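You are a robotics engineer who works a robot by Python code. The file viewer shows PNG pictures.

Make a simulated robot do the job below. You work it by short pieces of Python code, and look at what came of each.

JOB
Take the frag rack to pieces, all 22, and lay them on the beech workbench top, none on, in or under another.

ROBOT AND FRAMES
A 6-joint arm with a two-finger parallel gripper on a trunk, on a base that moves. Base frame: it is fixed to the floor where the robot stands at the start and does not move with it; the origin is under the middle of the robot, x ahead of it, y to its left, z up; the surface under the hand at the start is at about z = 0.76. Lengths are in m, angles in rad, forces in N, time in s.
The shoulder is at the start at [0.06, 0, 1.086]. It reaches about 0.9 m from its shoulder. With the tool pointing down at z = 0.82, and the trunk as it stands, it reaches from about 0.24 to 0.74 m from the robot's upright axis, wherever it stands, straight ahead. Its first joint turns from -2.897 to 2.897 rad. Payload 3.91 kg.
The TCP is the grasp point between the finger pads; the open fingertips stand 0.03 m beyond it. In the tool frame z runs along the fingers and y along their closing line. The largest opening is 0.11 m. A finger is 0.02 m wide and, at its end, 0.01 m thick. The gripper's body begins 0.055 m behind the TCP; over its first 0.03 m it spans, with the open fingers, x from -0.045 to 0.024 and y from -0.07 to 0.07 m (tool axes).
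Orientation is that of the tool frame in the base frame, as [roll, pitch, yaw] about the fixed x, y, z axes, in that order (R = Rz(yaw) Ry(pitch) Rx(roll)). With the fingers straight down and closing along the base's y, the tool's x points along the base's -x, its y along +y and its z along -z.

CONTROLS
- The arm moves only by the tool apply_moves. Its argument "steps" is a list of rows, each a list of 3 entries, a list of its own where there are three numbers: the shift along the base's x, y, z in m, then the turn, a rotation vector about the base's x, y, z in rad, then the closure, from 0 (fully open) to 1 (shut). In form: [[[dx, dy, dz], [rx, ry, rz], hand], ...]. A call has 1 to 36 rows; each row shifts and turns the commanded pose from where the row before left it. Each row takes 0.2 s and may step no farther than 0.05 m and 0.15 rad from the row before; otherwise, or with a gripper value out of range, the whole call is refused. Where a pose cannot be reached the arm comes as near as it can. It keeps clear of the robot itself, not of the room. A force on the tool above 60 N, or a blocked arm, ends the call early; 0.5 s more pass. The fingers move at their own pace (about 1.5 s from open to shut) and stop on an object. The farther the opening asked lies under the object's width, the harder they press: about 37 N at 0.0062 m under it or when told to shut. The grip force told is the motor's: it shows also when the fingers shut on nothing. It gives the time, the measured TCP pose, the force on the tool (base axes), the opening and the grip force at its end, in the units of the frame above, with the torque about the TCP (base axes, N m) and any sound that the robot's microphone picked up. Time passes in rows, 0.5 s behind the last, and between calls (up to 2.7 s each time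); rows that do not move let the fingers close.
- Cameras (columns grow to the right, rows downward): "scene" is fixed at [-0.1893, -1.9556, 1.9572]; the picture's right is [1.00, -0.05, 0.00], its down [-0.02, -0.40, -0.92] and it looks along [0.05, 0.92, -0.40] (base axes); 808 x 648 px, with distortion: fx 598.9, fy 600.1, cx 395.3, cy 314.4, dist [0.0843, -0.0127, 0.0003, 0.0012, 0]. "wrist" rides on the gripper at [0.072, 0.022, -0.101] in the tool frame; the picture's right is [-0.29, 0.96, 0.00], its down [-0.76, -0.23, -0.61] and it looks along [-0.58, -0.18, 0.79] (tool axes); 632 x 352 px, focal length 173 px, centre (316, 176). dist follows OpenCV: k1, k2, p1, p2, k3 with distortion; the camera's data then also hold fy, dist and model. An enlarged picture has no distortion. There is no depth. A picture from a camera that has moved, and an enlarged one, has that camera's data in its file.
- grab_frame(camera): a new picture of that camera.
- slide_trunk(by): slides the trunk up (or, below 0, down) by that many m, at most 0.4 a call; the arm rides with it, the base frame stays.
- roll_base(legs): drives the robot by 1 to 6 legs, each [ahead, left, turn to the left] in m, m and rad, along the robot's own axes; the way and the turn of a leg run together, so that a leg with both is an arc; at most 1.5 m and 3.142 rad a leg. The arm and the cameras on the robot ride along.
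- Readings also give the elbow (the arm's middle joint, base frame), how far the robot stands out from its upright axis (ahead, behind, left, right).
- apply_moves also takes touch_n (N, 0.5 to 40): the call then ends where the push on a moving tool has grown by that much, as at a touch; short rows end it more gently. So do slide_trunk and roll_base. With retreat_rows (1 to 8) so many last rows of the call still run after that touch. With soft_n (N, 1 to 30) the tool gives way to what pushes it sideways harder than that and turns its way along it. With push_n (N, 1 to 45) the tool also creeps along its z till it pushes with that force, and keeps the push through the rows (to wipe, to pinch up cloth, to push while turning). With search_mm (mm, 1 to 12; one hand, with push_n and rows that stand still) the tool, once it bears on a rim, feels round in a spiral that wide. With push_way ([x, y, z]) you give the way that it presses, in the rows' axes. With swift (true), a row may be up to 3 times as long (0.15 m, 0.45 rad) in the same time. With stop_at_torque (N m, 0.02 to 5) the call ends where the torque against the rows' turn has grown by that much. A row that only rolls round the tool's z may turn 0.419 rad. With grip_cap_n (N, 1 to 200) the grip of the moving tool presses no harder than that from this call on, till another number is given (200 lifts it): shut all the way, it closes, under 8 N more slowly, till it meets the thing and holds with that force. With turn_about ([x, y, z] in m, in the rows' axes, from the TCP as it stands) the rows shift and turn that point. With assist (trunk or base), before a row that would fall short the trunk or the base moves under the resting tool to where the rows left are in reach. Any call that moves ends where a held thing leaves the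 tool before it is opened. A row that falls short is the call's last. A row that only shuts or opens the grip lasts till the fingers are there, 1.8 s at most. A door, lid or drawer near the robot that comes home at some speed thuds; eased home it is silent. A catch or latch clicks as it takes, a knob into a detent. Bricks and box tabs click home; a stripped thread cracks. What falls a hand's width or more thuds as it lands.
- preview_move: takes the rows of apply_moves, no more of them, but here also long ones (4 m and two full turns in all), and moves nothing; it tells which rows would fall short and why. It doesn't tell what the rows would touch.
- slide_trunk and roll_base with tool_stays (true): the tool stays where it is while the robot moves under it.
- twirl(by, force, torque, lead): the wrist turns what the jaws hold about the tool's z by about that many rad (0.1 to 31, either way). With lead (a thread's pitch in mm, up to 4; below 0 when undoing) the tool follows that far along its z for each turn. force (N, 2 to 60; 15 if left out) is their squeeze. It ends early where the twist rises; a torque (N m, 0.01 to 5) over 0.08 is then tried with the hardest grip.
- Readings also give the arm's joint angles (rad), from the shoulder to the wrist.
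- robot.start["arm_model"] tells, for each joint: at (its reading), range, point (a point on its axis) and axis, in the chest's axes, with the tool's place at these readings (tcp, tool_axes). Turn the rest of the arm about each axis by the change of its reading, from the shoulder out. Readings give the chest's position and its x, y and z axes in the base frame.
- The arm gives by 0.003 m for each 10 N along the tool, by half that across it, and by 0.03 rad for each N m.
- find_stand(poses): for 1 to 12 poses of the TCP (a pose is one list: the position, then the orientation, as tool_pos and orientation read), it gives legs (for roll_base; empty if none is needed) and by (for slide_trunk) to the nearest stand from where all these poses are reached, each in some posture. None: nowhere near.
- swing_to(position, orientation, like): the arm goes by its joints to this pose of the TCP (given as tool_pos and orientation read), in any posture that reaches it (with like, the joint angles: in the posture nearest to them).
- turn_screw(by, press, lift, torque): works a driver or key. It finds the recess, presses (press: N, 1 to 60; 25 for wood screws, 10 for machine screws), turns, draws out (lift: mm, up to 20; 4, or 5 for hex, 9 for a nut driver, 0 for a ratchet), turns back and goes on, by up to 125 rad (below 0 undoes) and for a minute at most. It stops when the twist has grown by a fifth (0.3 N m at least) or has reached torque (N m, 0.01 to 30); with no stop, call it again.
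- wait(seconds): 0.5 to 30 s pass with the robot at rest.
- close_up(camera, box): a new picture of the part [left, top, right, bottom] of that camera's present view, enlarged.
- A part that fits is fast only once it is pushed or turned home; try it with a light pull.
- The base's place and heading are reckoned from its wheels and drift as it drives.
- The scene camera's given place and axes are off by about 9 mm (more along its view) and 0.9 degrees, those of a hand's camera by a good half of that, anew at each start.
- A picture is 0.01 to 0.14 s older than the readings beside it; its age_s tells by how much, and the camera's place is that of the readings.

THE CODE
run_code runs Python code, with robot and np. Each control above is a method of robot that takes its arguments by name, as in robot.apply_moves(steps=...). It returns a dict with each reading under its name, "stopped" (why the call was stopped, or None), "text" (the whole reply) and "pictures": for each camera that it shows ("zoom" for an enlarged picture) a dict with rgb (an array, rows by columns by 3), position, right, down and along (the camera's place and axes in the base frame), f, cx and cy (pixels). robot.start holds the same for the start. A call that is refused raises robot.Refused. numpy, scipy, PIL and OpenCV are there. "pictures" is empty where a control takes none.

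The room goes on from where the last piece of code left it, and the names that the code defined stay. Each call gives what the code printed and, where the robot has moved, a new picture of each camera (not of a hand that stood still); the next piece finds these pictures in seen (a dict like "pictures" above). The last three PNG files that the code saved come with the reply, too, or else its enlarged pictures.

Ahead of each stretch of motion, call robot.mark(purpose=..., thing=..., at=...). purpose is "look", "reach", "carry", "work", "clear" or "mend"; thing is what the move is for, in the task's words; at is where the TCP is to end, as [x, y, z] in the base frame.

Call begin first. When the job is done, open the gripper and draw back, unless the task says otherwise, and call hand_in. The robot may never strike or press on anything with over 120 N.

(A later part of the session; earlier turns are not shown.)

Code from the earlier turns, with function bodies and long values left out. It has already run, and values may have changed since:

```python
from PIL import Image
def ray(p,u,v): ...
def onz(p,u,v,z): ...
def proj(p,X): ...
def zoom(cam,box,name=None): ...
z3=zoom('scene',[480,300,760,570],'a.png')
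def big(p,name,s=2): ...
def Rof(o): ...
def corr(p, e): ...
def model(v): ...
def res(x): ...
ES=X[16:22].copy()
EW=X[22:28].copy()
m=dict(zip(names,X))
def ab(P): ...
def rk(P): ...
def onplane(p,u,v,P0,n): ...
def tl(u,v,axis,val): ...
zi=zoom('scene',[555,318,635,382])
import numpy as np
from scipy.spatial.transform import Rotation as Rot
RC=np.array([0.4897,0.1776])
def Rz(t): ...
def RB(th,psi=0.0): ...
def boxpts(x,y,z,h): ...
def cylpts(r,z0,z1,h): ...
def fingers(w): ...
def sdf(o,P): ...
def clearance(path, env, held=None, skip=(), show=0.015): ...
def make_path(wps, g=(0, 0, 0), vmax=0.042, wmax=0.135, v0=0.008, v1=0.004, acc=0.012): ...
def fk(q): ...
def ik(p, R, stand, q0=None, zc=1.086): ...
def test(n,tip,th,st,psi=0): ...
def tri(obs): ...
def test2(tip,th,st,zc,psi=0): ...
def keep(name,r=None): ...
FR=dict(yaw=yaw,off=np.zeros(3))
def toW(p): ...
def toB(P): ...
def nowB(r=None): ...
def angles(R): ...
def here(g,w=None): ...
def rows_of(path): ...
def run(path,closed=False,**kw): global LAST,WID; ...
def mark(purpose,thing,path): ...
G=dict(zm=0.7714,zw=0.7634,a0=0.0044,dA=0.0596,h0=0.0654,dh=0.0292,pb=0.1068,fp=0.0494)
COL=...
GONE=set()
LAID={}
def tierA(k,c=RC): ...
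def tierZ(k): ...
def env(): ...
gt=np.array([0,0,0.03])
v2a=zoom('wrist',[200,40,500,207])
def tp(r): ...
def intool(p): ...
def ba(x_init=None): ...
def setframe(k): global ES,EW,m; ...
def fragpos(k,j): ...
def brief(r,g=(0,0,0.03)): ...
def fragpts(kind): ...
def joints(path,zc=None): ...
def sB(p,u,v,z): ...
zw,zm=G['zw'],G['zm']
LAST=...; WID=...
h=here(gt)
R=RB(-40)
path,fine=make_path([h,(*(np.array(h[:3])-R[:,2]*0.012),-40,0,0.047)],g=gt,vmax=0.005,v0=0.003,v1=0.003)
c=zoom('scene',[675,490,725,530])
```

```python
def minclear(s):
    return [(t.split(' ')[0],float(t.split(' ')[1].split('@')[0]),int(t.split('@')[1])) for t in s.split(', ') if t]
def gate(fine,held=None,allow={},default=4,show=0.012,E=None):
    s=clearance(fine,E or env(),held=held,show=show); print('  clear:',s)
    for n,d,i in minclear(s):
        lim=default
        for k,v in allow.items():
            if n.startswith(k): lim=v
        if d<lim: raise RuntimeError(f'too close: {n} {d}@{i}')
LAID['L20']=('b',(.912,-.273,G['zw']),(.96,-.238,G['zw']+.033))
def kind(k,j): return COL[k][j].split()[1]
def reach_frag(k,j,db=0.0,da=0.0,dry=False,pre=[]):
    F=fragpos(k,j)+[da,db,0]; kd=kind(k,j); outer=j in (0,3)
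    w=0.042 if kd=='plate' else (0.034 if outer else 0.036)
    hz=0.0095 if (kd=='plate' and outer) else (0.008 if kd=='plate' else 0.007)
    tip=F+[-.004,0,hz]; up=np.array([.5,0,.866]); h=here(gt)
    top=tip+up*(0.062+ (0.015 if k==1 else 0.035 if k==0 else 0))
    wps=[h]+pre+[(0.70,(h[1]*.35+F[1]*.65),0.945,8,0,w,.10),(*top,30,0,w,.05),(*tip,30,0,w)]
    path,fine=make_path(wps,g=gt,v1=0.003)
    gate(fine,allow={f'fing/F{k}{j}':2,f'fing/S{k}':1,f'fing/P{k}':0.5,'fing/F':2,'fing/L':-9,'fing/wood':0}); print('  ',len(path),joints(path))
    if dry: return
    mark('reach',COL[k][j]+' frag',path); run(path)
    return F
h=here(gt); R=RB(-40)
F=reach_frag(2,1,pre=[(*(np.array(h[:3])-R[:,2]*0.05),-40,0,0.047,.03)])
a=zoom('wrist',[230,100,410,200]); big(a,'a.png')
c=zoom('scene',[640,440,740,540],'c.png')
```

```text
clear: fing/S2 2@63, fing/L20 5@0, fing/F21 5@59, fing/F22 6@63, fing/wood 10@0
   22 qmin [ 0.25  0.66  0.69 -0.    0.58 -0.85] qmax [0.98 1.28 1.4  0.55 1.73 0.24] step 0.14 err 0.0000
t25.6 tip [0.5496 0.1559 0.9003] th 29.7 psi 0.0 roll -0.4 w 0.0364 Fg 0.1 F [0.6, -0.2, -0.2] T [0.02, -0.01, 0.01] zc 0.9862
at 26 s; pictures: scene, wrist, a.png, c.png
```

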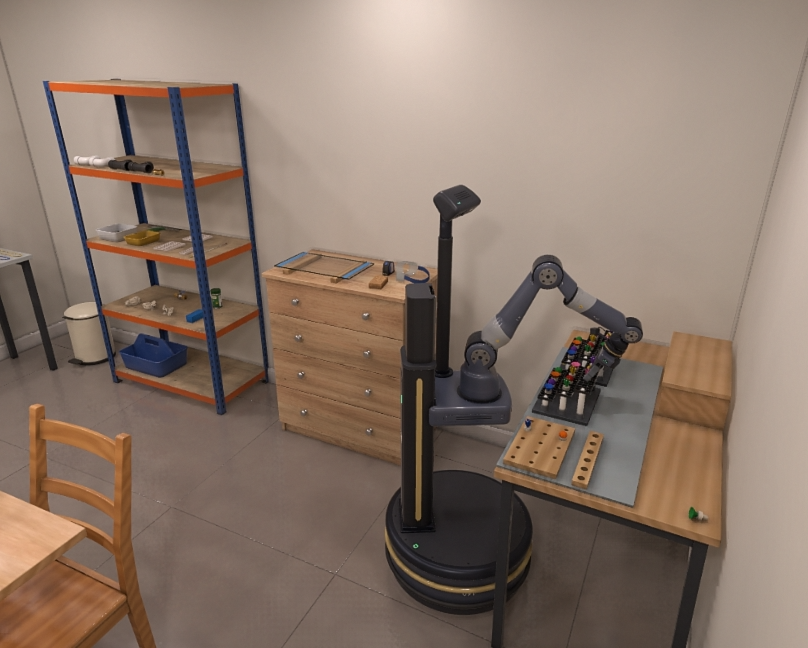

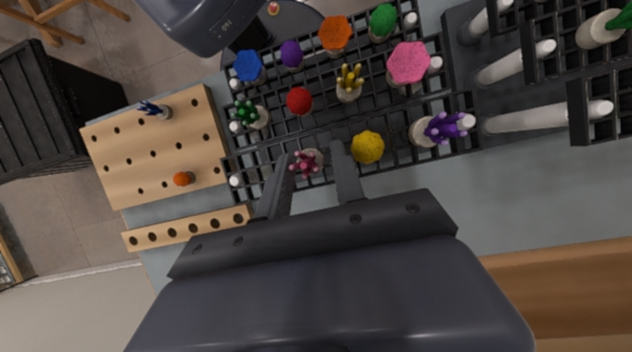

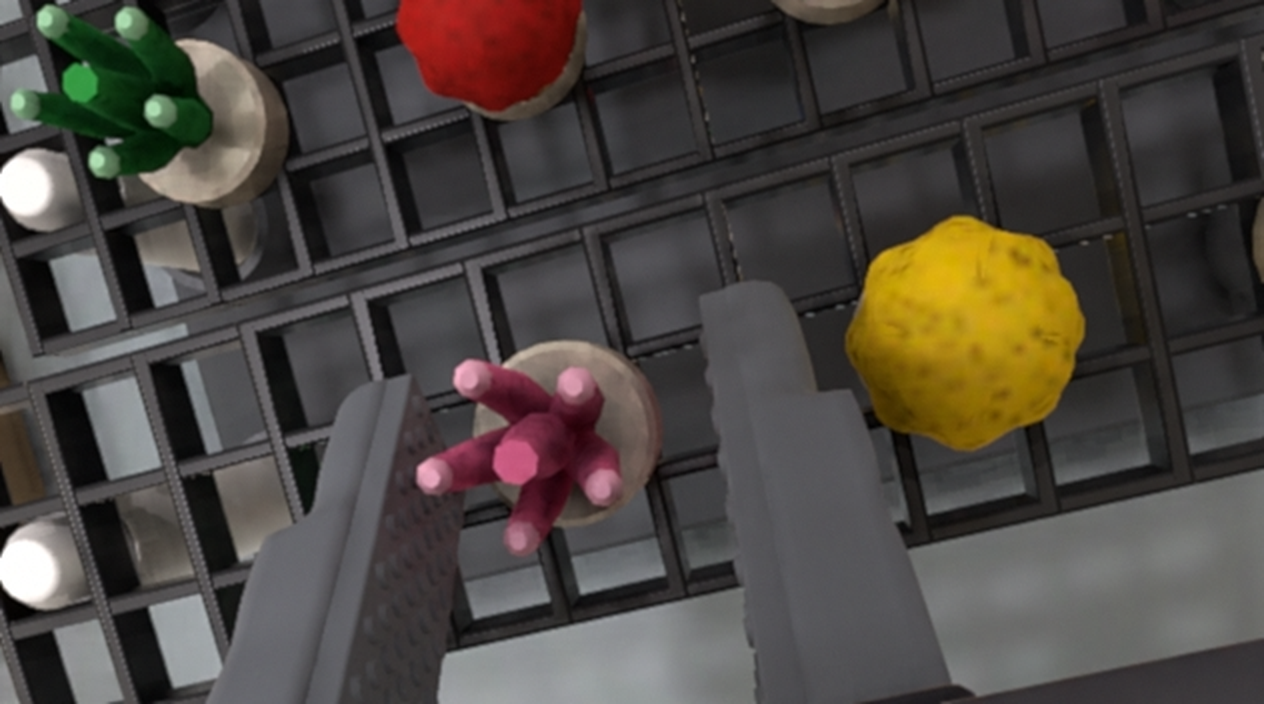

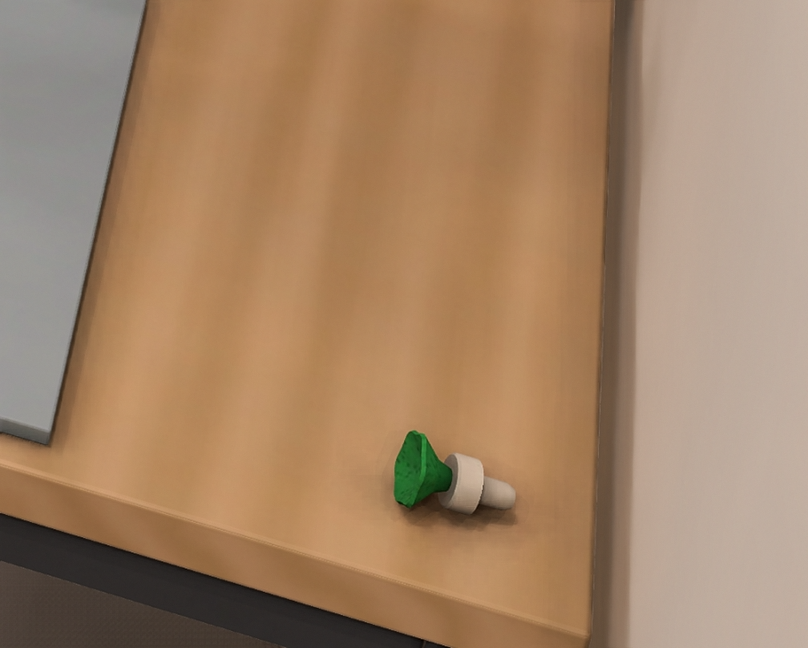

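```python
def wB(p,u,v,z): return toB(onz(corr(p,EW),u,v,z))
def wT(p,u,v,z):
    # point in the tool frame, through the hand camera's mount alone
    T,R=tp(LAST); o,d=ray(corr(intool(p),EW),u,v); o=T+R@o; d=R@d
    return toB(o+d*(z-o[2])/d[2])
for f in (wB,wT):
    print(f(a,563/2,431/2,tierZ(2)+.009),f(a,516/2,462/2,tierZ(2)+.039),f(a,965/2,332/2,tierZ(2)+.021),f(a,33/2,567/2,tierZ(2)+.0023),f(a,82/2,82/2,tierZ(1)+.039))
print(fragpos(2,1),fragpos(2,2),RC[1]-G['pb'],fragpos(1,0))
T,R=tp(LAST); print(R.T@(a['position']-T))
```

```text
[0.5546 0.1523 0.9031] [0.5558 0.1522 0.9331] [0.5547 0.2016 0.9151] [0.5548 0.0704 0.8964] [0.4958 0.103  0.9039]
[0.5531 0.1539 0.9031] [0.5543 0.1539 0.9331] [0.5533 0.2026 0.9151] [0.5532 0.0727 0.8964] [0.4949 0.1052 0.9039]
[0.554  0.1527 0.8941] [0.554  0.2025 0.8941] 0.069809177870985 [0.4942 0.103  0.8649]
[ 0.0723  0.0197 -0.1018]
at 26 s; pictures: none, as the robot has not moved
```

```python
def grip(cap=9):
    global LAST
    LAST=robot.apply_moves(steps=[[[0,0,0],[0,0,0],1.0]],grip_cap_n=cap); brief(LAST); return LAST['grip_width']
def carry_frag(k,j,spot,th=-42,dry=False,hover=0.0):
    kd=kind(k,j); F=fragpos(k,j); p,R=nowB(); w=LAST['grip_width']
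    hz=(p+R@gt)[2]-F[2]
    g=gt+RB(30).T@np.array([0.004,0,-hz]); held=fragpts(kd)@RB(30)+g
    GONE.add(f'F{k}{j}'); h=here(g,w)
    el=np.radians(90-30+th); zl=G['zw']+max(.0125*np.cos(el),.0105*np.sin(el)+.0055)+0.0003+hover
    lift=[0,0,0,0]; zt=tierZ(2)+0.036
    wps=[h,(h[0],h[1],h[2]+0.042,30,0,w,.018)] if k==2 else [h,(h[0],h[1],zt+.008,30,0,w,.03)]
    wps+=[(0.70,F[1]*.55+spot[1]*.45,0.925,6,0,w,.12),(spot[0]-.008,spot[1],zl+.04,th,0,w,.06),(spot[0],spot[1],zl,th,0,w)]
    path,fine=make_path(wps,g=g,v0=0.005,v1=0.002)
    gate(fine,held=held,allow={f'held/S{k}':-12,'held/wood':-1,'fing/wood':1,f'fing/S{k}':-1,f'fing/P{k}':-1,'fing/F':2,'fing/L':2,'held/L':2}); print('  ',len(path),joints(path))
    if dry: GONE.discard(f'F{k}{j}'); return
    mark('carry',COL[k][j]+' frag',path); run(path,closed=True)
    r_=.017 if kd=='plate' else .0127
    return ('b',(spot[0]-(.04 if kd=='branch' else .032),spot[1]-r_,G['zw']),(spot[0]+.017,spot[1]+r_,G['zw']+2*r_))
def release(name,extra=0.008,back=0.04,way=None):
    global LAST,WID
    w=LAST['grip_width']+extra; h=here(gt,w); p,R=nowB(); d=-R[:,2] if way is None else np.array(way)
    path,fine=make_path([h,(*(np.array(h[:3])+d*back),h[3],h[4],w)],g=gt,vmax=0.02,v0=0.004,v1=0.014,acc=0.006)
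    mark('clear',name,path); c=float(1-w/0.11)
    LAST=robot.apply_moves(steps=[[[0,0,0],[0,0,0],c]]*2+rows_of(path)); WID=w; brief(LAST)
w=grip()
b=zoom('wrist',[230,100,410,200],'a.png')
if 0.019<w<0.028:
    box=carry_frag(2,1,(0.946,-0.199))
    c=zoom('scene',[670,470,735,522],'b.png'); b=zoom('wrist',[230,100,410,200],'c.png')
```

```text
t27.0 tip [0.55   0.1559 0.9006] th 29.8 psi 0.0 roll -0.5 w 0.0232 Fg 7.6 F [-0.2, 0.0, 0.3] T [0.01, 0.0, -0.02] zc 0.9862 mean force: [-0.09, 0.25, 0.01]
  clear: held/S2 -5@3, held/wood 0@66, fing/S2 1@0, fing/wood 4@66, fing/F22 8@0
   23 qmin [ 0.24  0.61  0.79 -0.    0.46 -0.81] qmax [0.89 1.26 1.4  0.58 1.66 0.25] step 0.13 err 0.0000
t32.3 tip [ 0.9379 -0.2019  0.7736] th -42.1 psi 0.5 roll 0.1 w 0.0232 Fg 7.4 F [0.0, -0.3, -0.2] T [0.01, 0.0, 0.03] zc 0.986
at 32 s; pictures: scene, wrist, a.png, b.png, c.png
```

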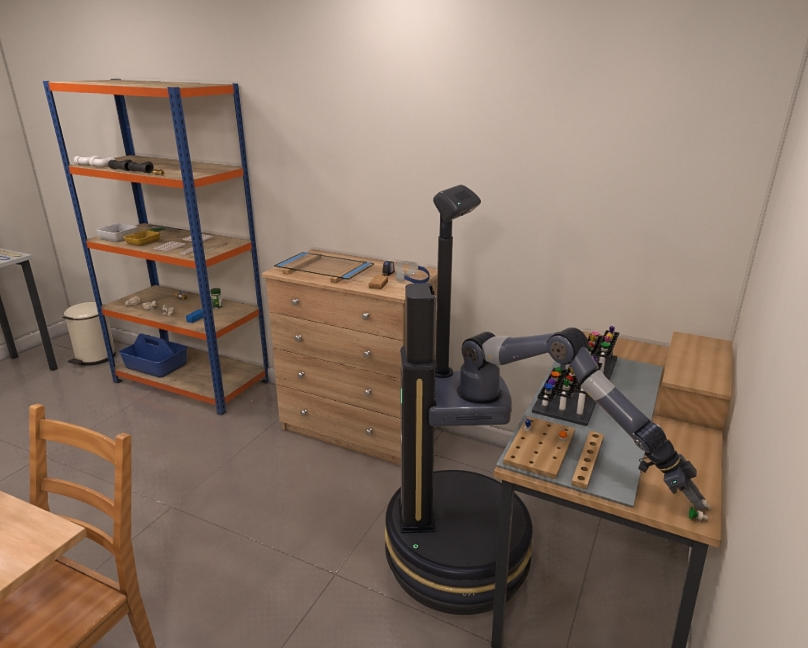

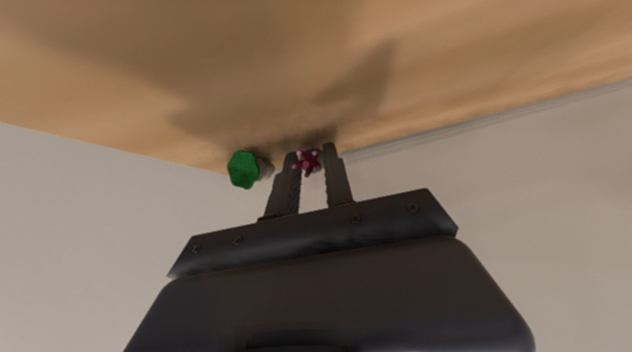

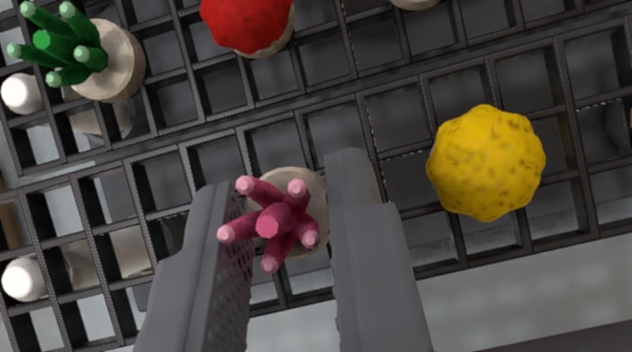

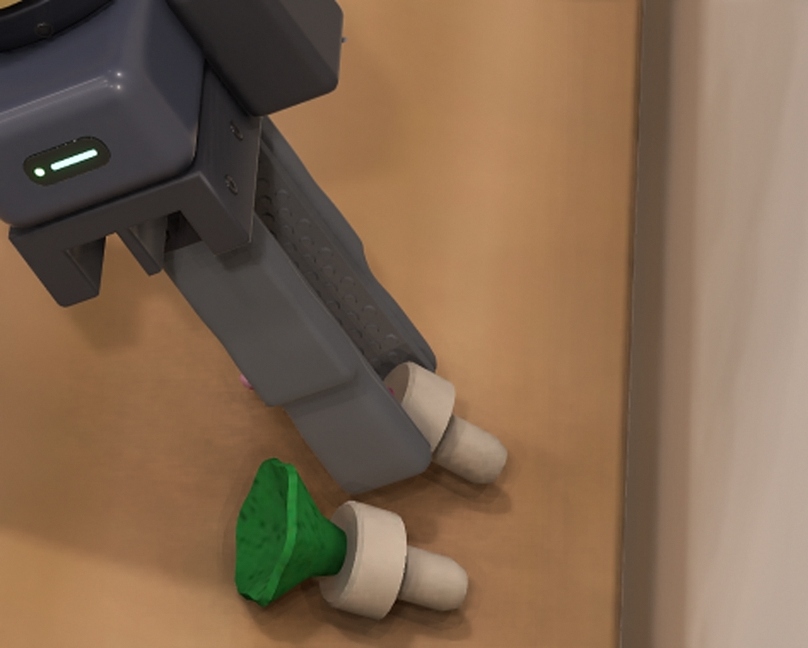

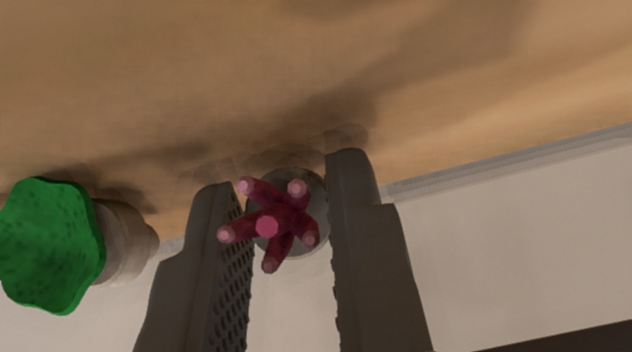

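```python
def touchdown(mm=5,n=1.5):
    global LAST
    k=int(np.ceil(mm/2.0)); LAST=robot.apply_moves(steps=[[[0,0,-mm/1000/k],[0,0,0],1.0]]*k,touch_n=n); brief(LAST); return bool(LAST['stopped'])
touchdown(4.5)
c=zoom('scene',[670,470,735,522],'a.png')
release('pink branch frag'); LAID['L21']=box
c=zoom('scene',[670,470,735,522],'b.png'); b=zoom('wrist',[230,80,410,180],'c.png')
```

```text
t33.6 tip [ 0.9376 -0.2018  0.7694] th -42.1 psi 0.5 roll 0.1 w 0.0232 Fg 7.5 F [0.3, 0.0, 0.6] T [-0.03, -0.05, 0.01] zc 0.986 stopped in row 3: the force on the tool changed by as much as was asked; the commanded pose now lies on the row's line, as far along as the tool got
t35.5 tip [ 0.9095 -0.2022  0.8002] th -42.1 psi 0.5 roll 0.1 w 0.0312 Fg 0.1 F [-0.2, -0.9, 0.6] T [0.01, -0.01, 0.02] zc 0.986
at 36 s; pictures: scene, wrist, a.png, b.png, c.png
```

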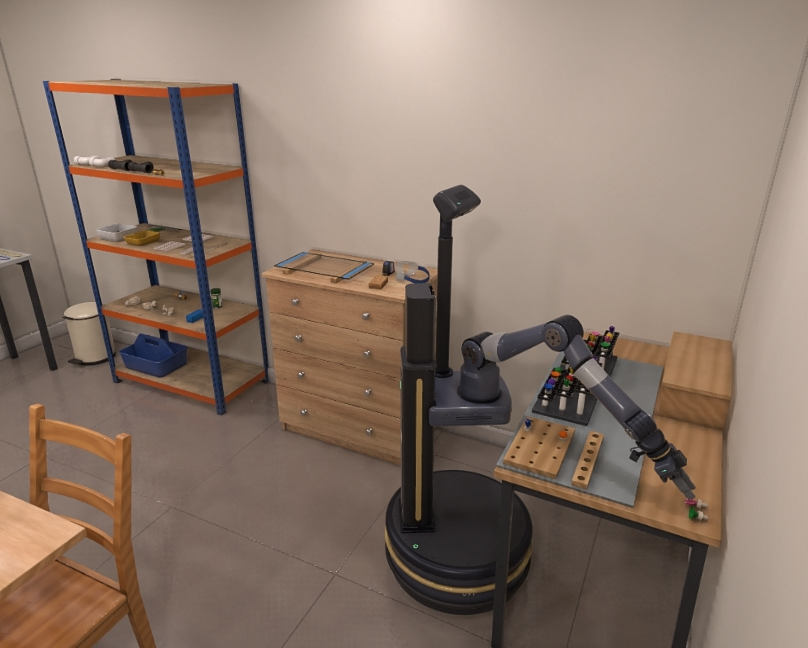

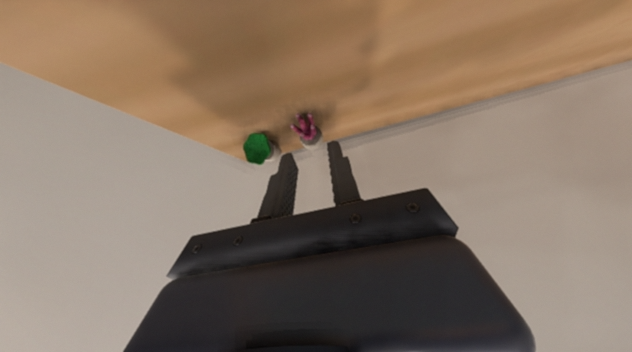

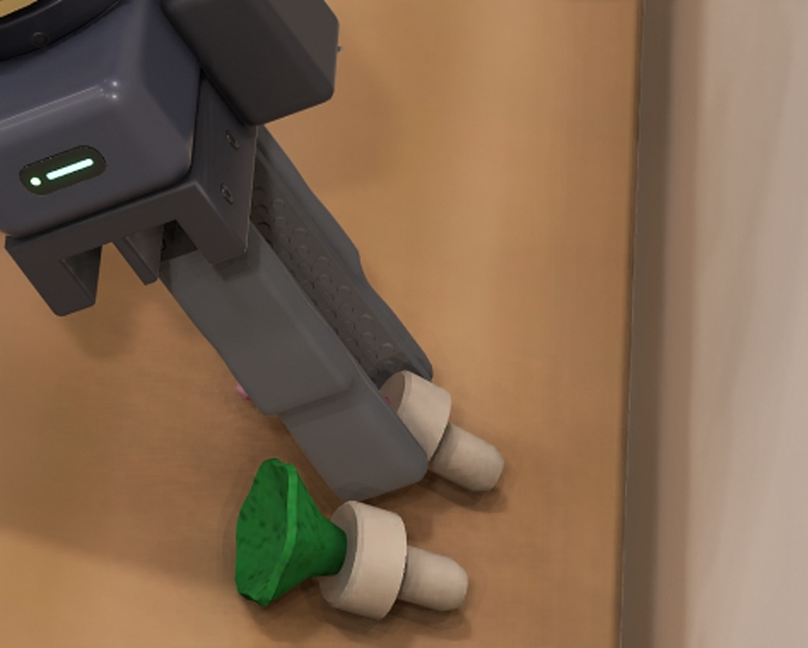

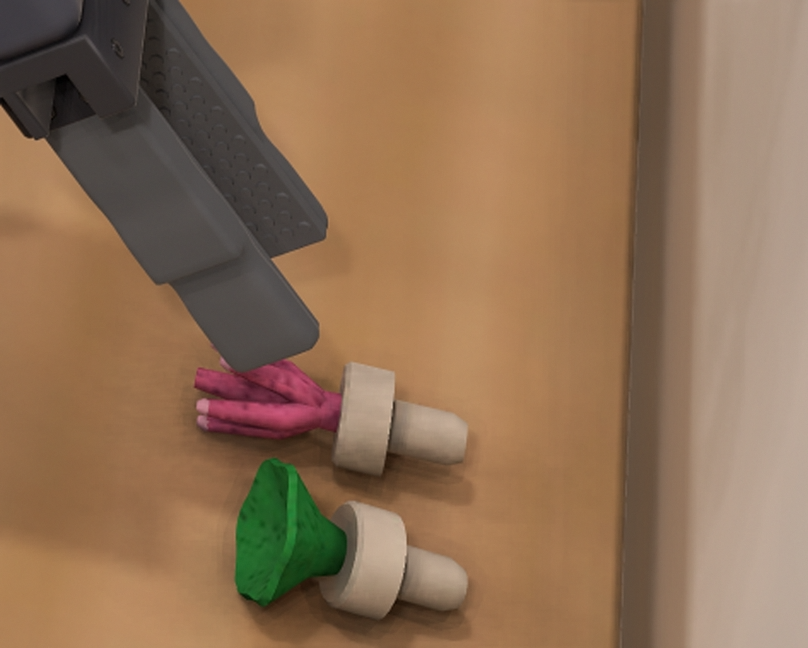

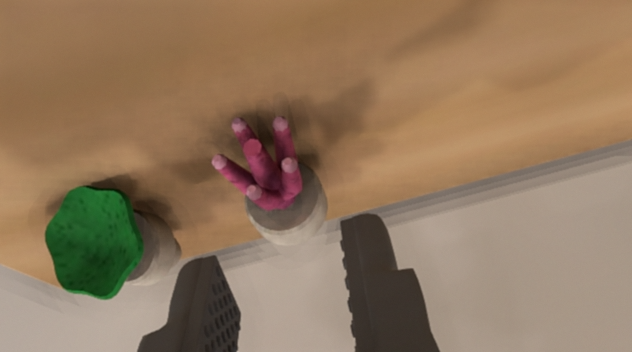

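```python
print('pink',sB(c,195,378,.772),sB(c,467,440,.772),'green',sB(c,262,530,.776),sB(c,467,585,.771))
G['zw']=0.760
def view_grasp(name='a.png'): return zoom('wrist',[230,100,410,200],name)
def frag(k,j,spot,th=-45):
    F=reach_frag(k,j); view_grasp('a.png')
    p,R=nowB(); err=(p+R@gt)-F; print('  offset',err)
    if LAST['stopped'] or abs(err[1])>0.004: return False
    w=grip(); lo,hi=(0.028,0.036) if kind(k,j)=='plate' else (0.020,0.028)
    if not lo<w<hi: return False
    box=carry_frag(k,j,spot,th=th,hover=0.002)
    if LAST['stopped'] or abs(LAST['grip_width']-w)>0.003: return False
    touchdown(6)
    release(COL[k][j]+' frag'); LAID[f'L{k}{j}']=box
    zoom('wrist',[200,70,440,204],'b.png'); global CS; CS=zoom('scene',[630,440,740,528],'c.png'); return True
print(frag(2,2,(0.949,-0.146)))
```

```text
pink [ 0.8933 -0.2055  0.772 ] [ 0.9495 -0.2014  0.772 ] green [ 0.9096 -0.2587  0.776 ] [ 0.9514 -0.2515  0.771 ]
  clear: fing/S2 2@60, fing/F23 4@60, fing/F22 5@58, fing/L21 8@0
   21 qmin [ 0.15  0.69  0.95  0.    0.45 -0.92] qmax [0.91 1.14 1.34 0.66 1.74 0.33] step 0.17 err 0.0000
t40.6 tip [0.5515 0.203  0.8989] th 29.9 psi -0.2 roll -0.0 w 0.0354 Fg 0.0 F [0.9, -0.1, 0.6] T [0.01, -0.03, -0.02] zc 0.9853
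  offset [-0.0025  0.0005  0.0048]
t41.8 tip [0.5515 0.203  0.899 ] th 30.1 psi -0.1 roll -0.2 w 0.0247 Fg 6.3 F [0.4, 0.5, 1.8] T [0.0, 0.01, 0.01] zc 0.9853 mean force: [0.45, 0.1, 1.05]
  clear: held/S2 -5@3, fing/S2 -0@0, held/wood 2@66, fing/wood 5@66, fing/F23 9@1
   23 qmin [ 0.15  0.64  0.92  0.    0.32 -0.89] qmax [0.81 1.21 1.34 0.71 1.67 0.33] step 0.14 err 0.0000
t47.2 tip [ 0.9434 -0.1452  0.771 ] th -45.0 psi 0.0 roll -0.1 w 0.0247 Fg 6.5 F [0.4, 0.0, -0.3] T [-0.05, 0.0, -0.01] zc 0.987
t48.1 tip [ 0.944  -0.1459  0.7715] th -44.9 psi 0.1 roll -0.0 w 0.0247 Fg 6.4 F [-1.2, 0.3, 0.3] T [0.0, 0.0, 0.0] zc 0.987 stopped in row 2: the force on the tool changed by as much as was asked; the commanded pose now lies on the row's line, as far along as the tool got
t49.9 tip [ 0.9145 -0.1455  0.7996] th -44.9 psi 0.0 roll -0.1 w 0.0327 Fg 0.0 F [0.7, -0.6, -0.3] T [0.01, -0.01, -0.01] zc 0.987
True
at 50 s; pictures: scene, wrist, a.png, b.png, c.png
```

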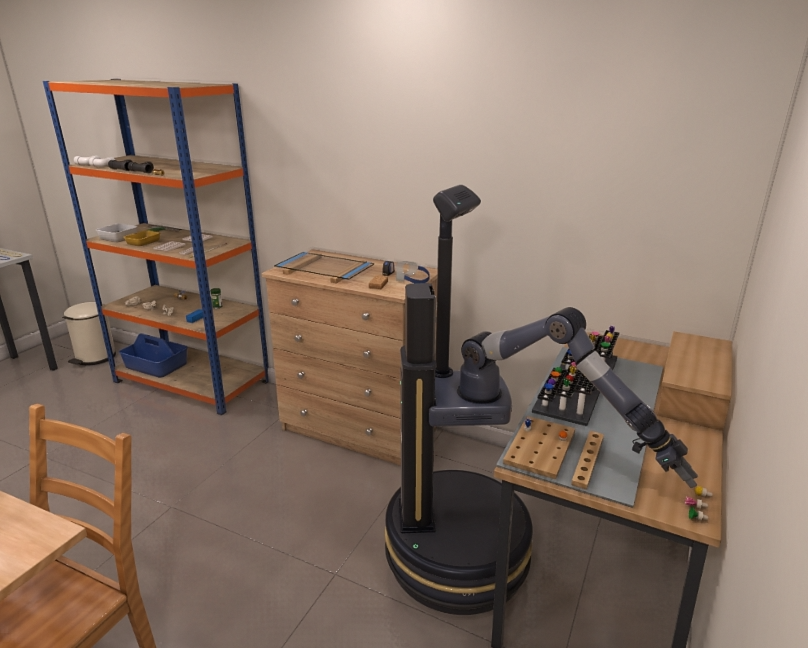

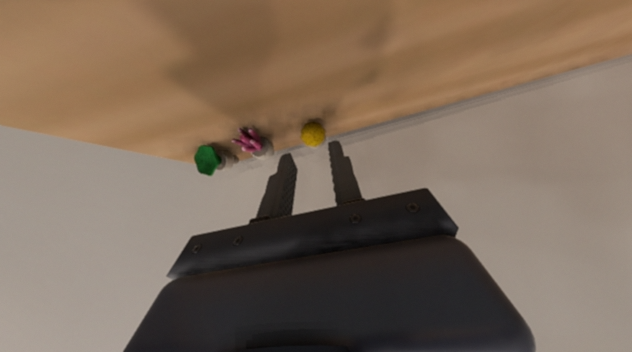

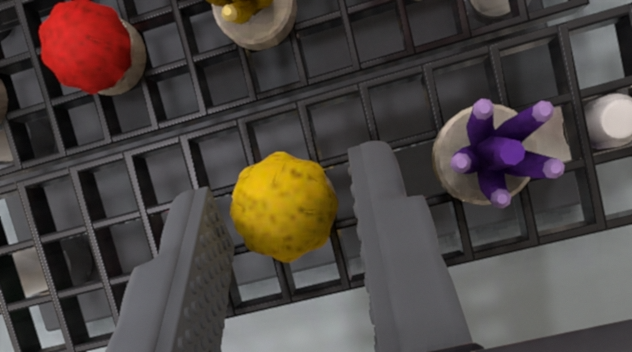

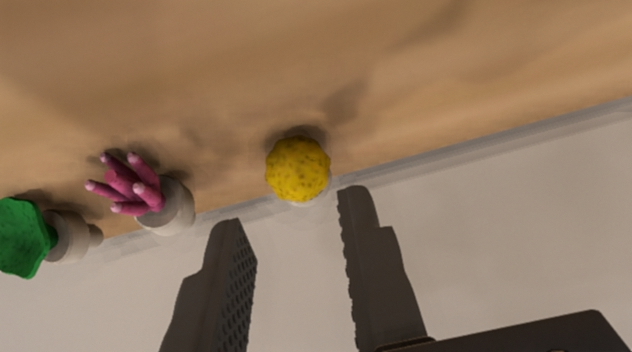

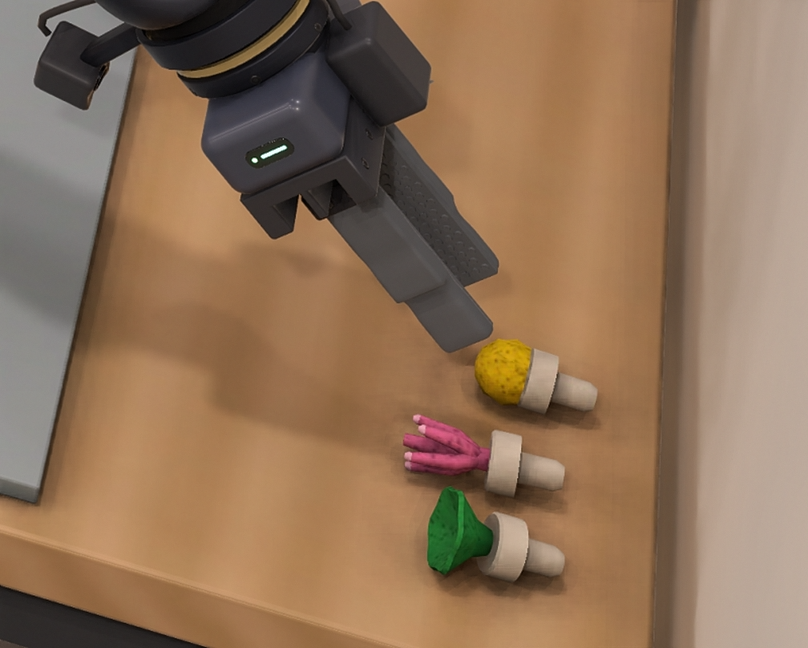

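```python
CAMT=np.array([0.072,0.022,-0.101])
_M=np.array([intool(v2a)[k] for k in ('right','down','along')]).T
def campose(p):
    M=np.array([p['right'],p['down'],p['along']]).T; R=Rot.from_matrix(M@np.linalg.inv(_M)).as_matrix(); return np.array(p['position'])-R@CAMT,R
pp=robot.grab_frame(camera='wrist')['pictures']['wrist']; Pc,Rc=campose(pp); Pm,Rm=tp(LAST)
print(toB(Pc),toB(Pm),Rot.from_matrix(Rc@Rm.T).as_rotvec())
CMD=[(Pc+Pm)/2,(Rot.from_matrix([Rc,Rm]).mean()).as_matrix()]
def move(rows,**kw):
    global LAST
    LAST=robot.apply_moves(steps=rows,**kw); Pm,Rm=tp(LAST)
    if LAST['stopped']:
        d=np.sum([x[0] for x in rows],axis=0); n=np.linalg.norm(d)
        if n>0 and n<0.03 and all(np.linalg.norm(x[1])<1e-3 for x in rows): u=d/n; CMD[0]=CMD[0]+u*((Pm-CMD[0])@u)
        else: CMD[0],CMD[1]=Pm,Rm
    else:
        for x in rows: CMD[0]=CMD[0]+x[0]; CMD[1]=Rot.from_rotvec(x[1]).as_matrix()@CMD[1]
    e=Pm-CMD[0]; er=Rot.from_matrix(Rm@CMD[1].T).as_rotvec()
    s=''
    if 'wrist' in LAST['pictures']: s=np.round(1000*Rz(FR['yaw']).T@(campose(LAST['pictures']['wrist'])[0]-CMD[0]),1)
    print('   read-cmd mm',np.round(1000*Rz(FR['yaw']).T@e,1),np.round(er,3),s)
    CMD[0]=CMD[0]+0.25*e; CMD[1]=Rot.from_rotvec(0.25*er).as_matrix()@CMD[1]
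    brief(LAST); return LAST
def nowB(r=None):
    if r is None: return toB(CMD[0]),Rz(FR['yaw']).T@CMD[1]
    return toB(r['tool_pos']),Rz(FR['yaw']).T@Rof(r['orientation'])
def rows_of(path):
    p,R=CMD; rows=[]
    for pb,Rb,w in path[1:]:
        P=toW(pb); Rw=Rz(FR['yaw'])@Rb
        rows.append([[float(v) for v in P-p],[float(v) for v in Rot.from_matrix(Rw@R.T).as_rotvec()],float(np.clip(1-w/0.11,0,1))]); p,R=P,Rw
    return rows
def run(path,closed=False,**kw):
    global WID
    rows=rows_of(path)
    if closed:
        for x in rows: x[2]=1.0
    for i in range(0,len(rows),36):
        move(rows[i:i+36],**kw)
        if LAST['stopped']: break
    if not closed: WID=path[-1][2]
    return LAST
def grip(cap=9):
    move([[[0,0,0],[0,0,0],1.0]],grip_cap_n=cap); return LAST['grip_width']
def touchdown(mm=5,n=1.5):
    k=int(np.ceil(mm/2.0)); move([[[0,0,-mm/1000/k],[0,0,0],1.0]]*k,touch_n=n); return bool(LAST['stopped'])
def release(name,extra=0.008,back=0.04,way=None):
    global WID
    w=LAST['grip_width']+extra; h=here(gt,w); p,R=nowB(); d=-R[:,2] if way is None else np.array(way)
    path,fine=make_path([h,(*(np.array(h[:3])+d*back),h[3],h[4],w)],g=gt,vmax=0.02,v0=0.004,v1=0.014,acc=0.006)
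    mark('clear',name,path); c=float(1-w/0.11)
    move([[[0,0,0],[0,0,0],c]]*2+rows_of(path)); WID=w
def view_grasp(name='a.png'):
    global VG,RG
    VG=zoom('wrist',[230,100,410,200],name); RG=LAST; return VG
print(frag(2,3,(0.951,-0.093)))
```

```text
[ 0.8923 -0.1472  0.8209] [ 0.8934 -0.1455  0.8209] [-0.0008  0.002  -0.0022]
  clear: fing/P2lpeg 1@60, fing/S2 2@60, fing/F23 4@56
   21 qmin [ 0.06  0.71  1.07 -0.    0.3  -0.98] qmax [0.82 1.1  1.26 0.79 1.76 0.42] step 0.22 err 0.0000
   read-cmd mm [1.1 0.9 1.3] [-0.001 -0.003 -0.003] 
t55.1 tip [0.5512 0.2532 0.9024] th 29.9 psi -0.2 roll 0.0 w 0.0338 Fg 0.1 F [0.3, 0.1, -0.5] T [0.0, 0.01, 0.01] zc 0.9874
  offset [-0.0037  0.0002  0.0073]
   read-cmd mm [1.  0.2 1.1] [-0.004 -0.004 -0.003] 
t56.6 tip [0.5515 0.2527 0.9024] th 29.7 psi -0.2 roll -0.1 w 0.0229 Fg 10.2 F [-0.1, 0.2, 0.3] T [-0.01, -0.03, -0.01] zc 0.9874 mean force: [0.07, 0.08, 0.08]
  clear: held/S2 -5@3, held/wood 2@66, fing/S2 3@0, fing/P2lpeg 5@0, fing/wood 5@66
   23 qmin [ 0.06  0.67  0.99 -0.    0.24 -0.78] qmax [0.72 1.18 1.26 0.64 1.69 0.42] step 0.15 err 0.0000
   read-cmd mm [2.1 1.9 0.1] [-0.002 -0.001  0.004] 
t61.9 tip [ 0.9448 -0.0911  0.7726] th -45.1 psi 0.2 roll -0.1 w 0.0229 Fg 9.6 F [-0.5, -0.5, 0.0] T [-0.03, -0.03, 0.01] zc 0.9869
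   read-cmd mm [1.3 0.  0. ] [-0.001 -0.001  0.003] 
t63.0 tip [ 0.9445 -0.0925  0.7698] th -45.1 psi 0.2 roll -0.1 w 0.0229 Fg 9.8 F [-0.6, 0.1, 0.4] T [-0.01, 0.01, 0.02] zc 0.9869 stopped in row 3: the force on the tool changed by as much as was asked; the commanded pose now lies on the row's line, as far along as the tool got
   read-cmd mm [-2.2 -0.6  0.6] [-0.001 -0.     0.   ] 
t64.8 tip [ 0.913  -0.0932  0.7987] th -45.1 psi 0.1 roll -0.1 w 0.0307 Fg 0.0 F [0.0, 0.1, -0.1] T [-0.03, -0.02, 0.04] zc 0.9869
True
at 65 s; pictures: scene, wrist, a.png, b.png, c.png
```

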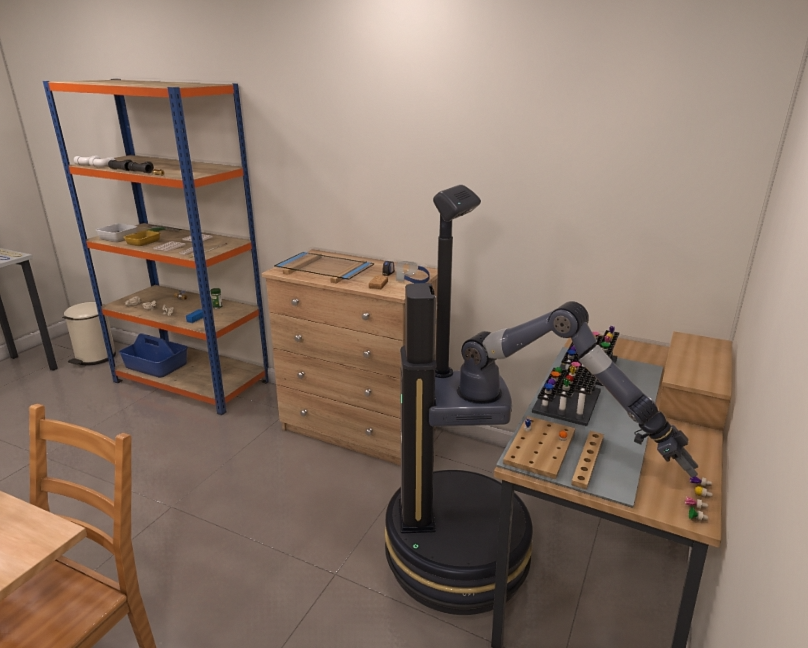

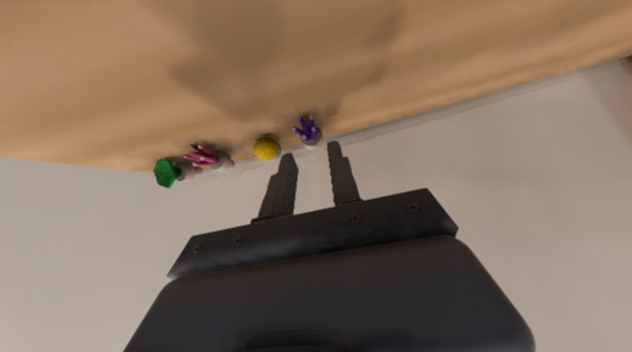

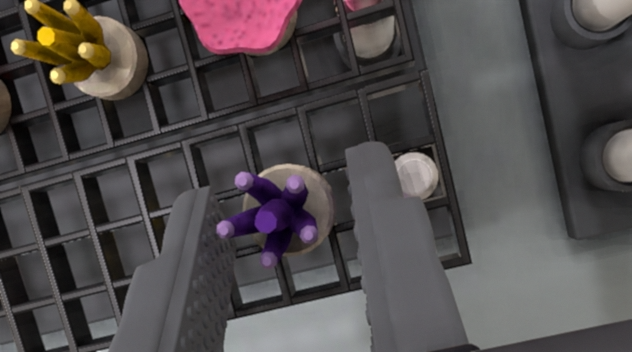

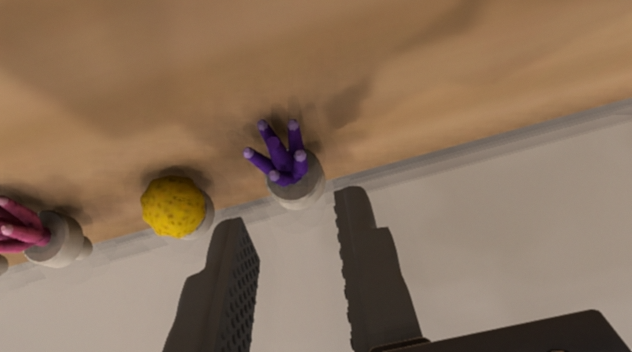

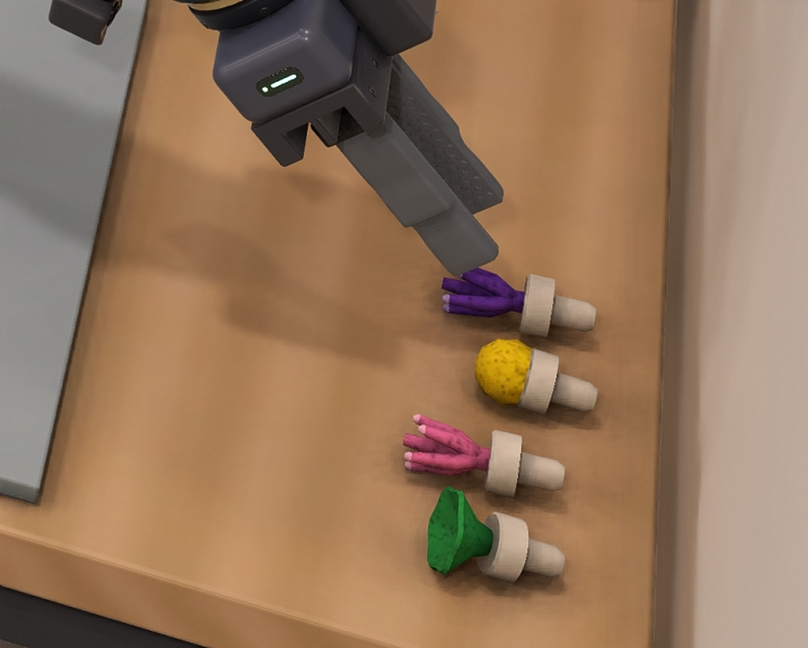

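```python
for n,pts in dict(L20=[(428,535),(452,490),(445,574),(564,563)],L21=[(403,440),(417,417),(408,468),(565,474)],L22=[(475,371),(598,396)],L23=[(442,284),(445,304),(597,316)]).items():
    print(n,[sB(CS,u,v,.772)[:2] for u,v in pts])
zw=G['zw']
LAID['L20']=('b',(.908,-.275,zw),(.958,-.24,zw+.033)); LAID['L21']=('b',(.893,-.217,zw),(.956,-.19,zw+.026)); LAID['L22']=('b',(.912,-.157,zw),(.964,-.131,zw+.026)); LAID['L23']=('b',(.899,-.106,zw),(.962,-.08,zw+.026))
stn=toB(np.r_[LAST['chest position'][:2],0])[:2]
for a_,b_ in ((.876,-.228),(.878,-.12),(.878,-.067),(.815,-.255),(.815,-.146),(.815,-.093)):
    out=[]
    for th,psi in ((-44,0),(-40,0),(-36,0),(-40,10)):
        q,e=ik(np.array((a_,b_,.772))-RB(th,psi)@gt,RB(th,psi),stn,zc=.987); out.append(f'{th},{psi}: r{q[3]:.2f} p{q[4]:.2f} j7 {q[5]:.2f} |')
    print(a_,b_,*out)
print(frag(1,0,(0.877,-0.229),th=-43))
```

```text
L20 [array([ 0.9052, -0.2594]), array([ 0.9118, -0.2286]), array([ 0.9121, -0.2794]), array([ 0.9513, -0.2537])]
L21 [array([ 0.8932, -0.2061]), array([ 0.8972, -0.1893]), array([ 0.896 , -0.2225]), array([ 0.9498, -0.2001])]
L22 [array([ 0.9158, -0.15  ]), array([ 0.9596, -0.1453])]
L23 [array([ 0.901 , -0.0975]), array([ 0.9028, -0.1106]), array([ 0.9576, -0.0923])]
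0.876 -0.228 -44,0: r0.98 p0.38 j7 -1.29 | -40,0: r0.73 p0.44 j7 -1.04 | -36,0: r0.54 p0.51 j7 -0.85 | -40,10: r0.80 p0.59 j7 -1.25 |
0.878 -0.12 -44,0: r1.16 p0.21 j7 -1.35 | -40,0: r0.72 p0.27 j7 -0.91 | -36,0: r0.46 p0.35 j7 -0.66 | -40,10: r0.87 p0.41 j7 -1.22 |
0.878 -0.067 -44,0: r1.24 p0.13 j7 -1.36 | -40,0: r0.62 p0.20 j7 -0.74 | -36,0: r0.35 p0.30 j7 -0.48 | -40,10: r0.89 p0.33 j7 -1.17 |
0.815 -0.255 -44,0: r1.23 p0.40 j7 -1.63 | -40,0: r0.96 p0.42 j7 -1.36 | -36,0: r0.73 p0.47 j7 -1.12 | -40,10: r0.94 p0.58 j7 -1.49 |
0.815 -0.146 -44,0: r1.66 p0.25 j7 -1.93 | -40,0: r1.20 p0.24 j7 -1.47 | -36,0: r0.79 p0.29 j7 -1.06 | -40,10: r1.14 p0.40 j7 -1.58 |
0.815 -0.093 -44,0: r1.98 p0.20 j7 -2.17 | -40,0: r1.34 p0.17 j7 -1.54 | -36,0: r0.76 p0.21 j7 -0.95 | -40,10: r1.25 p0.32 j7 -1.62 |
  clear: fing/P1rpeg 1@54, fing/S1 2@54, fing/F10 4@52, fing/L23 6@0, fing/F11 7@54, fing/S2 11@53
   19 qmin [ 0.33  0.54  1.13  0.    0.22 -0.9 ] qmax [0.73 1.07 1.68 0.76 1.61 0.15] step 0.23 err 0.0000
   read-cmd mm [ 0.7 -0.8  1.7] [ 0.001 -0.    -0.001] 
t69.5 tip [0.4909 0.1022 0.8736] th 30.0 psi -0.1 roll 0.1 w 0.0336 Fg 0.1 F [1.0, 0.3, 0.8] T [0.0, 0.01, 0.0] zc 0.9867
  offset [-0.0038 -0.0002  0.0074]
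   read-cmd mm [ 0.  -0.3  1.5] [0.001 0.004 0.   ] 
t70.7 tip [0.4903 0.1025 0.8739] th 30.3 psi 0.0 roll -0.0 w 0.0231 Fg 9.5 F [-0.8, 0.0, -0.3] T [-0.01, 0.03, -0.01] zc 0.9867 mean force: [0.11, 0.11, -0.06]
  clear: held/S1 -5@3, held/wood 2@66, fing/S1 3@0, fing/P1rpeg 5@0, fing/wood 6@66, held/L21 6@60, fing/S2 11@0
   23 qmin [ 0.33  0.46  1.08 -0.02  0.39 -1.27] qmax [0.99 1.13 1.68 0.95 1.59 0.16] step 0.19 err 0.0000
   read-cmd mm [0.8 0.7 1.8] [ 0.001 -0.001 -0.001] 
t76.2 tip [ 0.8692 -0.2283  0.7746] th -43.0 psi -0.1 roll 0.1 w 0.0231 Fg 9.5 F [0.7, -0.8, 0.2] T [-0.01, 0.03, 0.02] zc 0.9872
   read-cmd mm [-0.1  1.4  0. ] [ 0.001 -0.001 -0.001] 
t77.4 tip [ 0.8685 -0.2274  0.7703] th -43.0 psi -0.1 roll 0.1 w 0.0231 Fg 9.9 F [-0.7, -0.5, 0.0] T [0.02, -0.04, 0.02] zc 0.9872 stopped in row 3: the force on the tool changed by as much as was asked; the commanded pose now lies on the row's line, as far along as the tool got
   read-cmd mm [-1.   0.3 -0.3] [ 0.002 -0.002 -0.   ] 
t79.4 tip [ 0.8402 -0.2282  0.7992] th -43.0 psi -0.0 roll 0.2 w 0.0312 Fg 0.1 F [-0.5, 0.3, 0.3] T [0.01, -0.03, -0.01] zc 0.9872
True
at 79 s; pictures: scene, wrist, a.png, b.png, c.png
```

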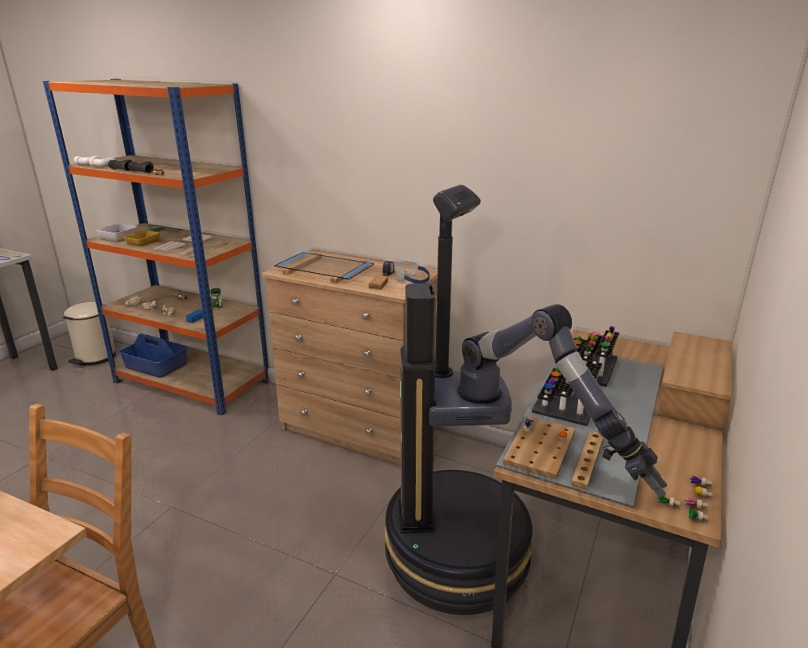

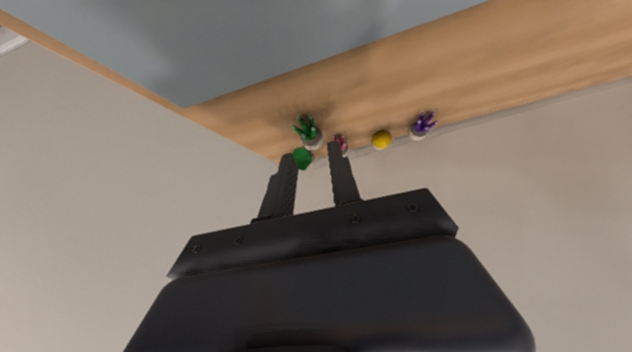

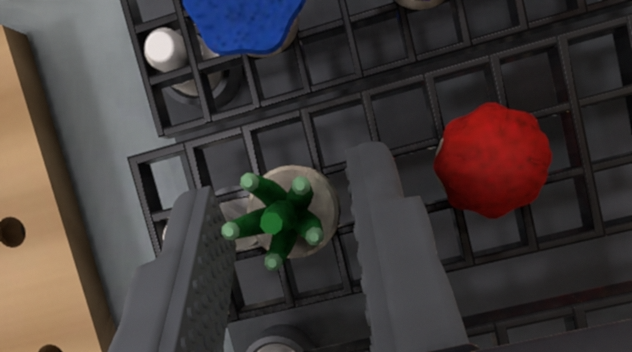

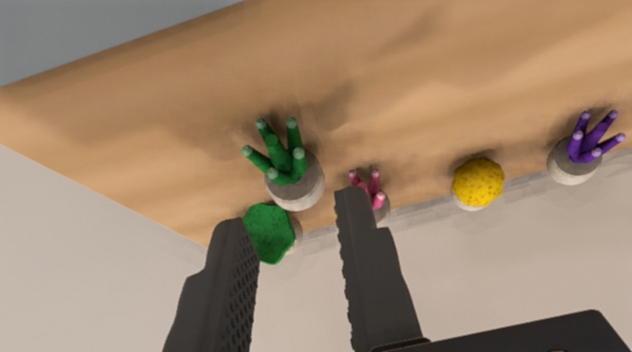

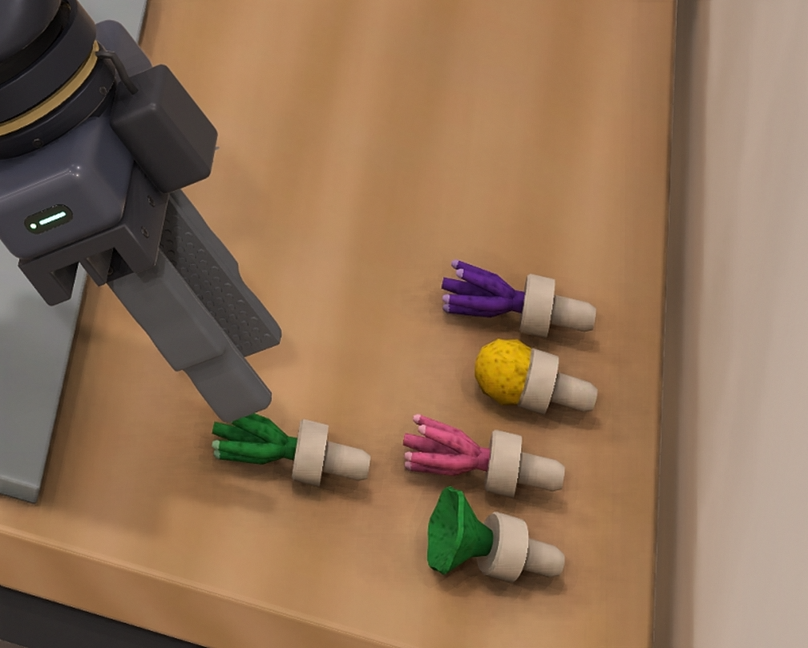

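```python
print([sB(CS,u,v,.772)[:2] for u,v in ((212,430),(370,466))])
LAID['L10']=('b',(.827,-.242,zw),(.888,-.216,zw+.026))
ok=frag(1,1,(0.878,-0.174),th=-42); print(ok)
if ok: print(frag(1,2,(0.881,-0.123),th=-41))
```

```text
[array([ 0.8268, -0.232 ]), array([ 0.8829, -0.2276])]
  clear: fing/S1 2@60, fing/F12 4@60, fing/F11 5@53, fing/L10 7@0, fing/S2 11@59
   21 qmin [ 0.21  0.57  1.18 -0.    0.39 -1.34] qmax [1.   1.02 1.64 1.   1.62 0.25] step 0.27 err 0.0000
   read-cmd mm [-0.5 -1.1  0.7] [-0.006 -0.006  0.001] 
t84.3 tip [0.4899 0.1515 0.8725] th 29.6 psi 0.1 roll -0.1 w 0.0357 Fg 0.0 F [-0.4, 0.3, 0.6] T [0.02, -0.02, 0.04] zc 0.987
  offset [-0.0041 -0.0003  0.0072]
   read-cmd mm [ 0.  -0.7  0.6] [-0.006 -0.001  0.001] 
t85.8 tip [0.4903 0.1515 0.8725] th 29.7 psi 0.1 roll -0.3 w 0.0245 Fg 9.1 F [-0.3, -0.6, 0.8] T [-0.02, 0.02, -0.02] zc 0.987 mean force: [-0.22, -0.11, 0.72]
  clear: held/S1 -5@3, fing/S1 2@0, held/wood 2@66, fing/wood 6@66, held/L21 10@59, fing/F12 11@0, fing/S2 11@0
   23 qmin [ 0.21  0.49  1.17 -0.    0.31 -1.2 ] qmax [0.89 1.09 1.64 0.94 1.58 0.26] step 0.2 err 0.0000
   read-cmd mm [ 0.7 -0.3 -0.5] [ 0.003 -0.001 -0.   ] 
t91.2 tip [ 0.8705 -0.1743  0.7721] th -41.9 psi -0.0 roll 0.2 w 0.0245 Fg 9.7 F [0.4, 0.4, 0.6] T [-0.02, 0.02, 0.0] zc 0.9864
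   read-cmd mm [-0.7  0.1  0. ] [ 0.003 -0.001 -0.   ] 
t92.2 tip [ 0.8693 -0.1739  0.7708] th -41.9 psi -0.0 roll 0.2 w 0.0245 Fg 8.8 F [0.7, 0.2, -0.4] T [-0.05, -0.02, 0.03] zc 0.9864 stopped in row 2: the force on the tool changed by as much as was asked; the commanded pose now lies on the row's line, as far along as the tool got
   read-cmd mm [-1.8  0.2  0.5] [ 0.003 -0.001 -0.   ] 
t94.0 tip [ 0.8413 -0.1738  0.801 ] th -41.9 psi -0.0 roll 0.2 w 0.0327 Fg 0.1 F [-0.2, -1.1, 0.2] T [0.02, -0.02, 0.02] zc 0.9864
True
  clear: fing/F13rim 1@60, fing/S1 2@60, fing/F12 5@56, fing/F13 6@60, fing/S2 11@59
Traceback (most recent call last):
  File "code29", line 5, in <module>
    if ok: print(frag(1,2,(0.881,-0.123),th=-41))
                 ~~~~^^^^^^^^^^^^^^^^^^^^^^^^^^^
  File "code26", line 6, in frag
    F=reach_frag(k,j); view_grasp('a.png')
  File "code22", line 21, in reach_frag
    gate(fine,allow={f'fing/F{k}{j}':2,f'fing/S{k}':1,f'fing/P{k}':0.5,'fing/F':2,'fing/L':-9,'fing/wood':0}); print('  ',len(path),joints(path))
    ~~~~^^^^^^^^^^^^^^^^^^^^^^^^^^^^^^^^^^^^^^^^^^^^^^^^^^^^^^^^^^^^^^^^^^^^^^^^^^^^^^^^^^^^^^^^^^^^^^^^^^^^^
  File "code22", line 10, in gate
    if d<lim: raise RuntimeError(f'too close: {n} {d}@{i}')
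              ^^^^^^^^^^^^^^^^^^^^^^^^^^^^^^^^^^^^^^^^^^^^^
RuntimeError: too close: fing/F13rim 1.0@60
at 94 s; pictures: scene, wrist, a.png, b.png, c.png
```

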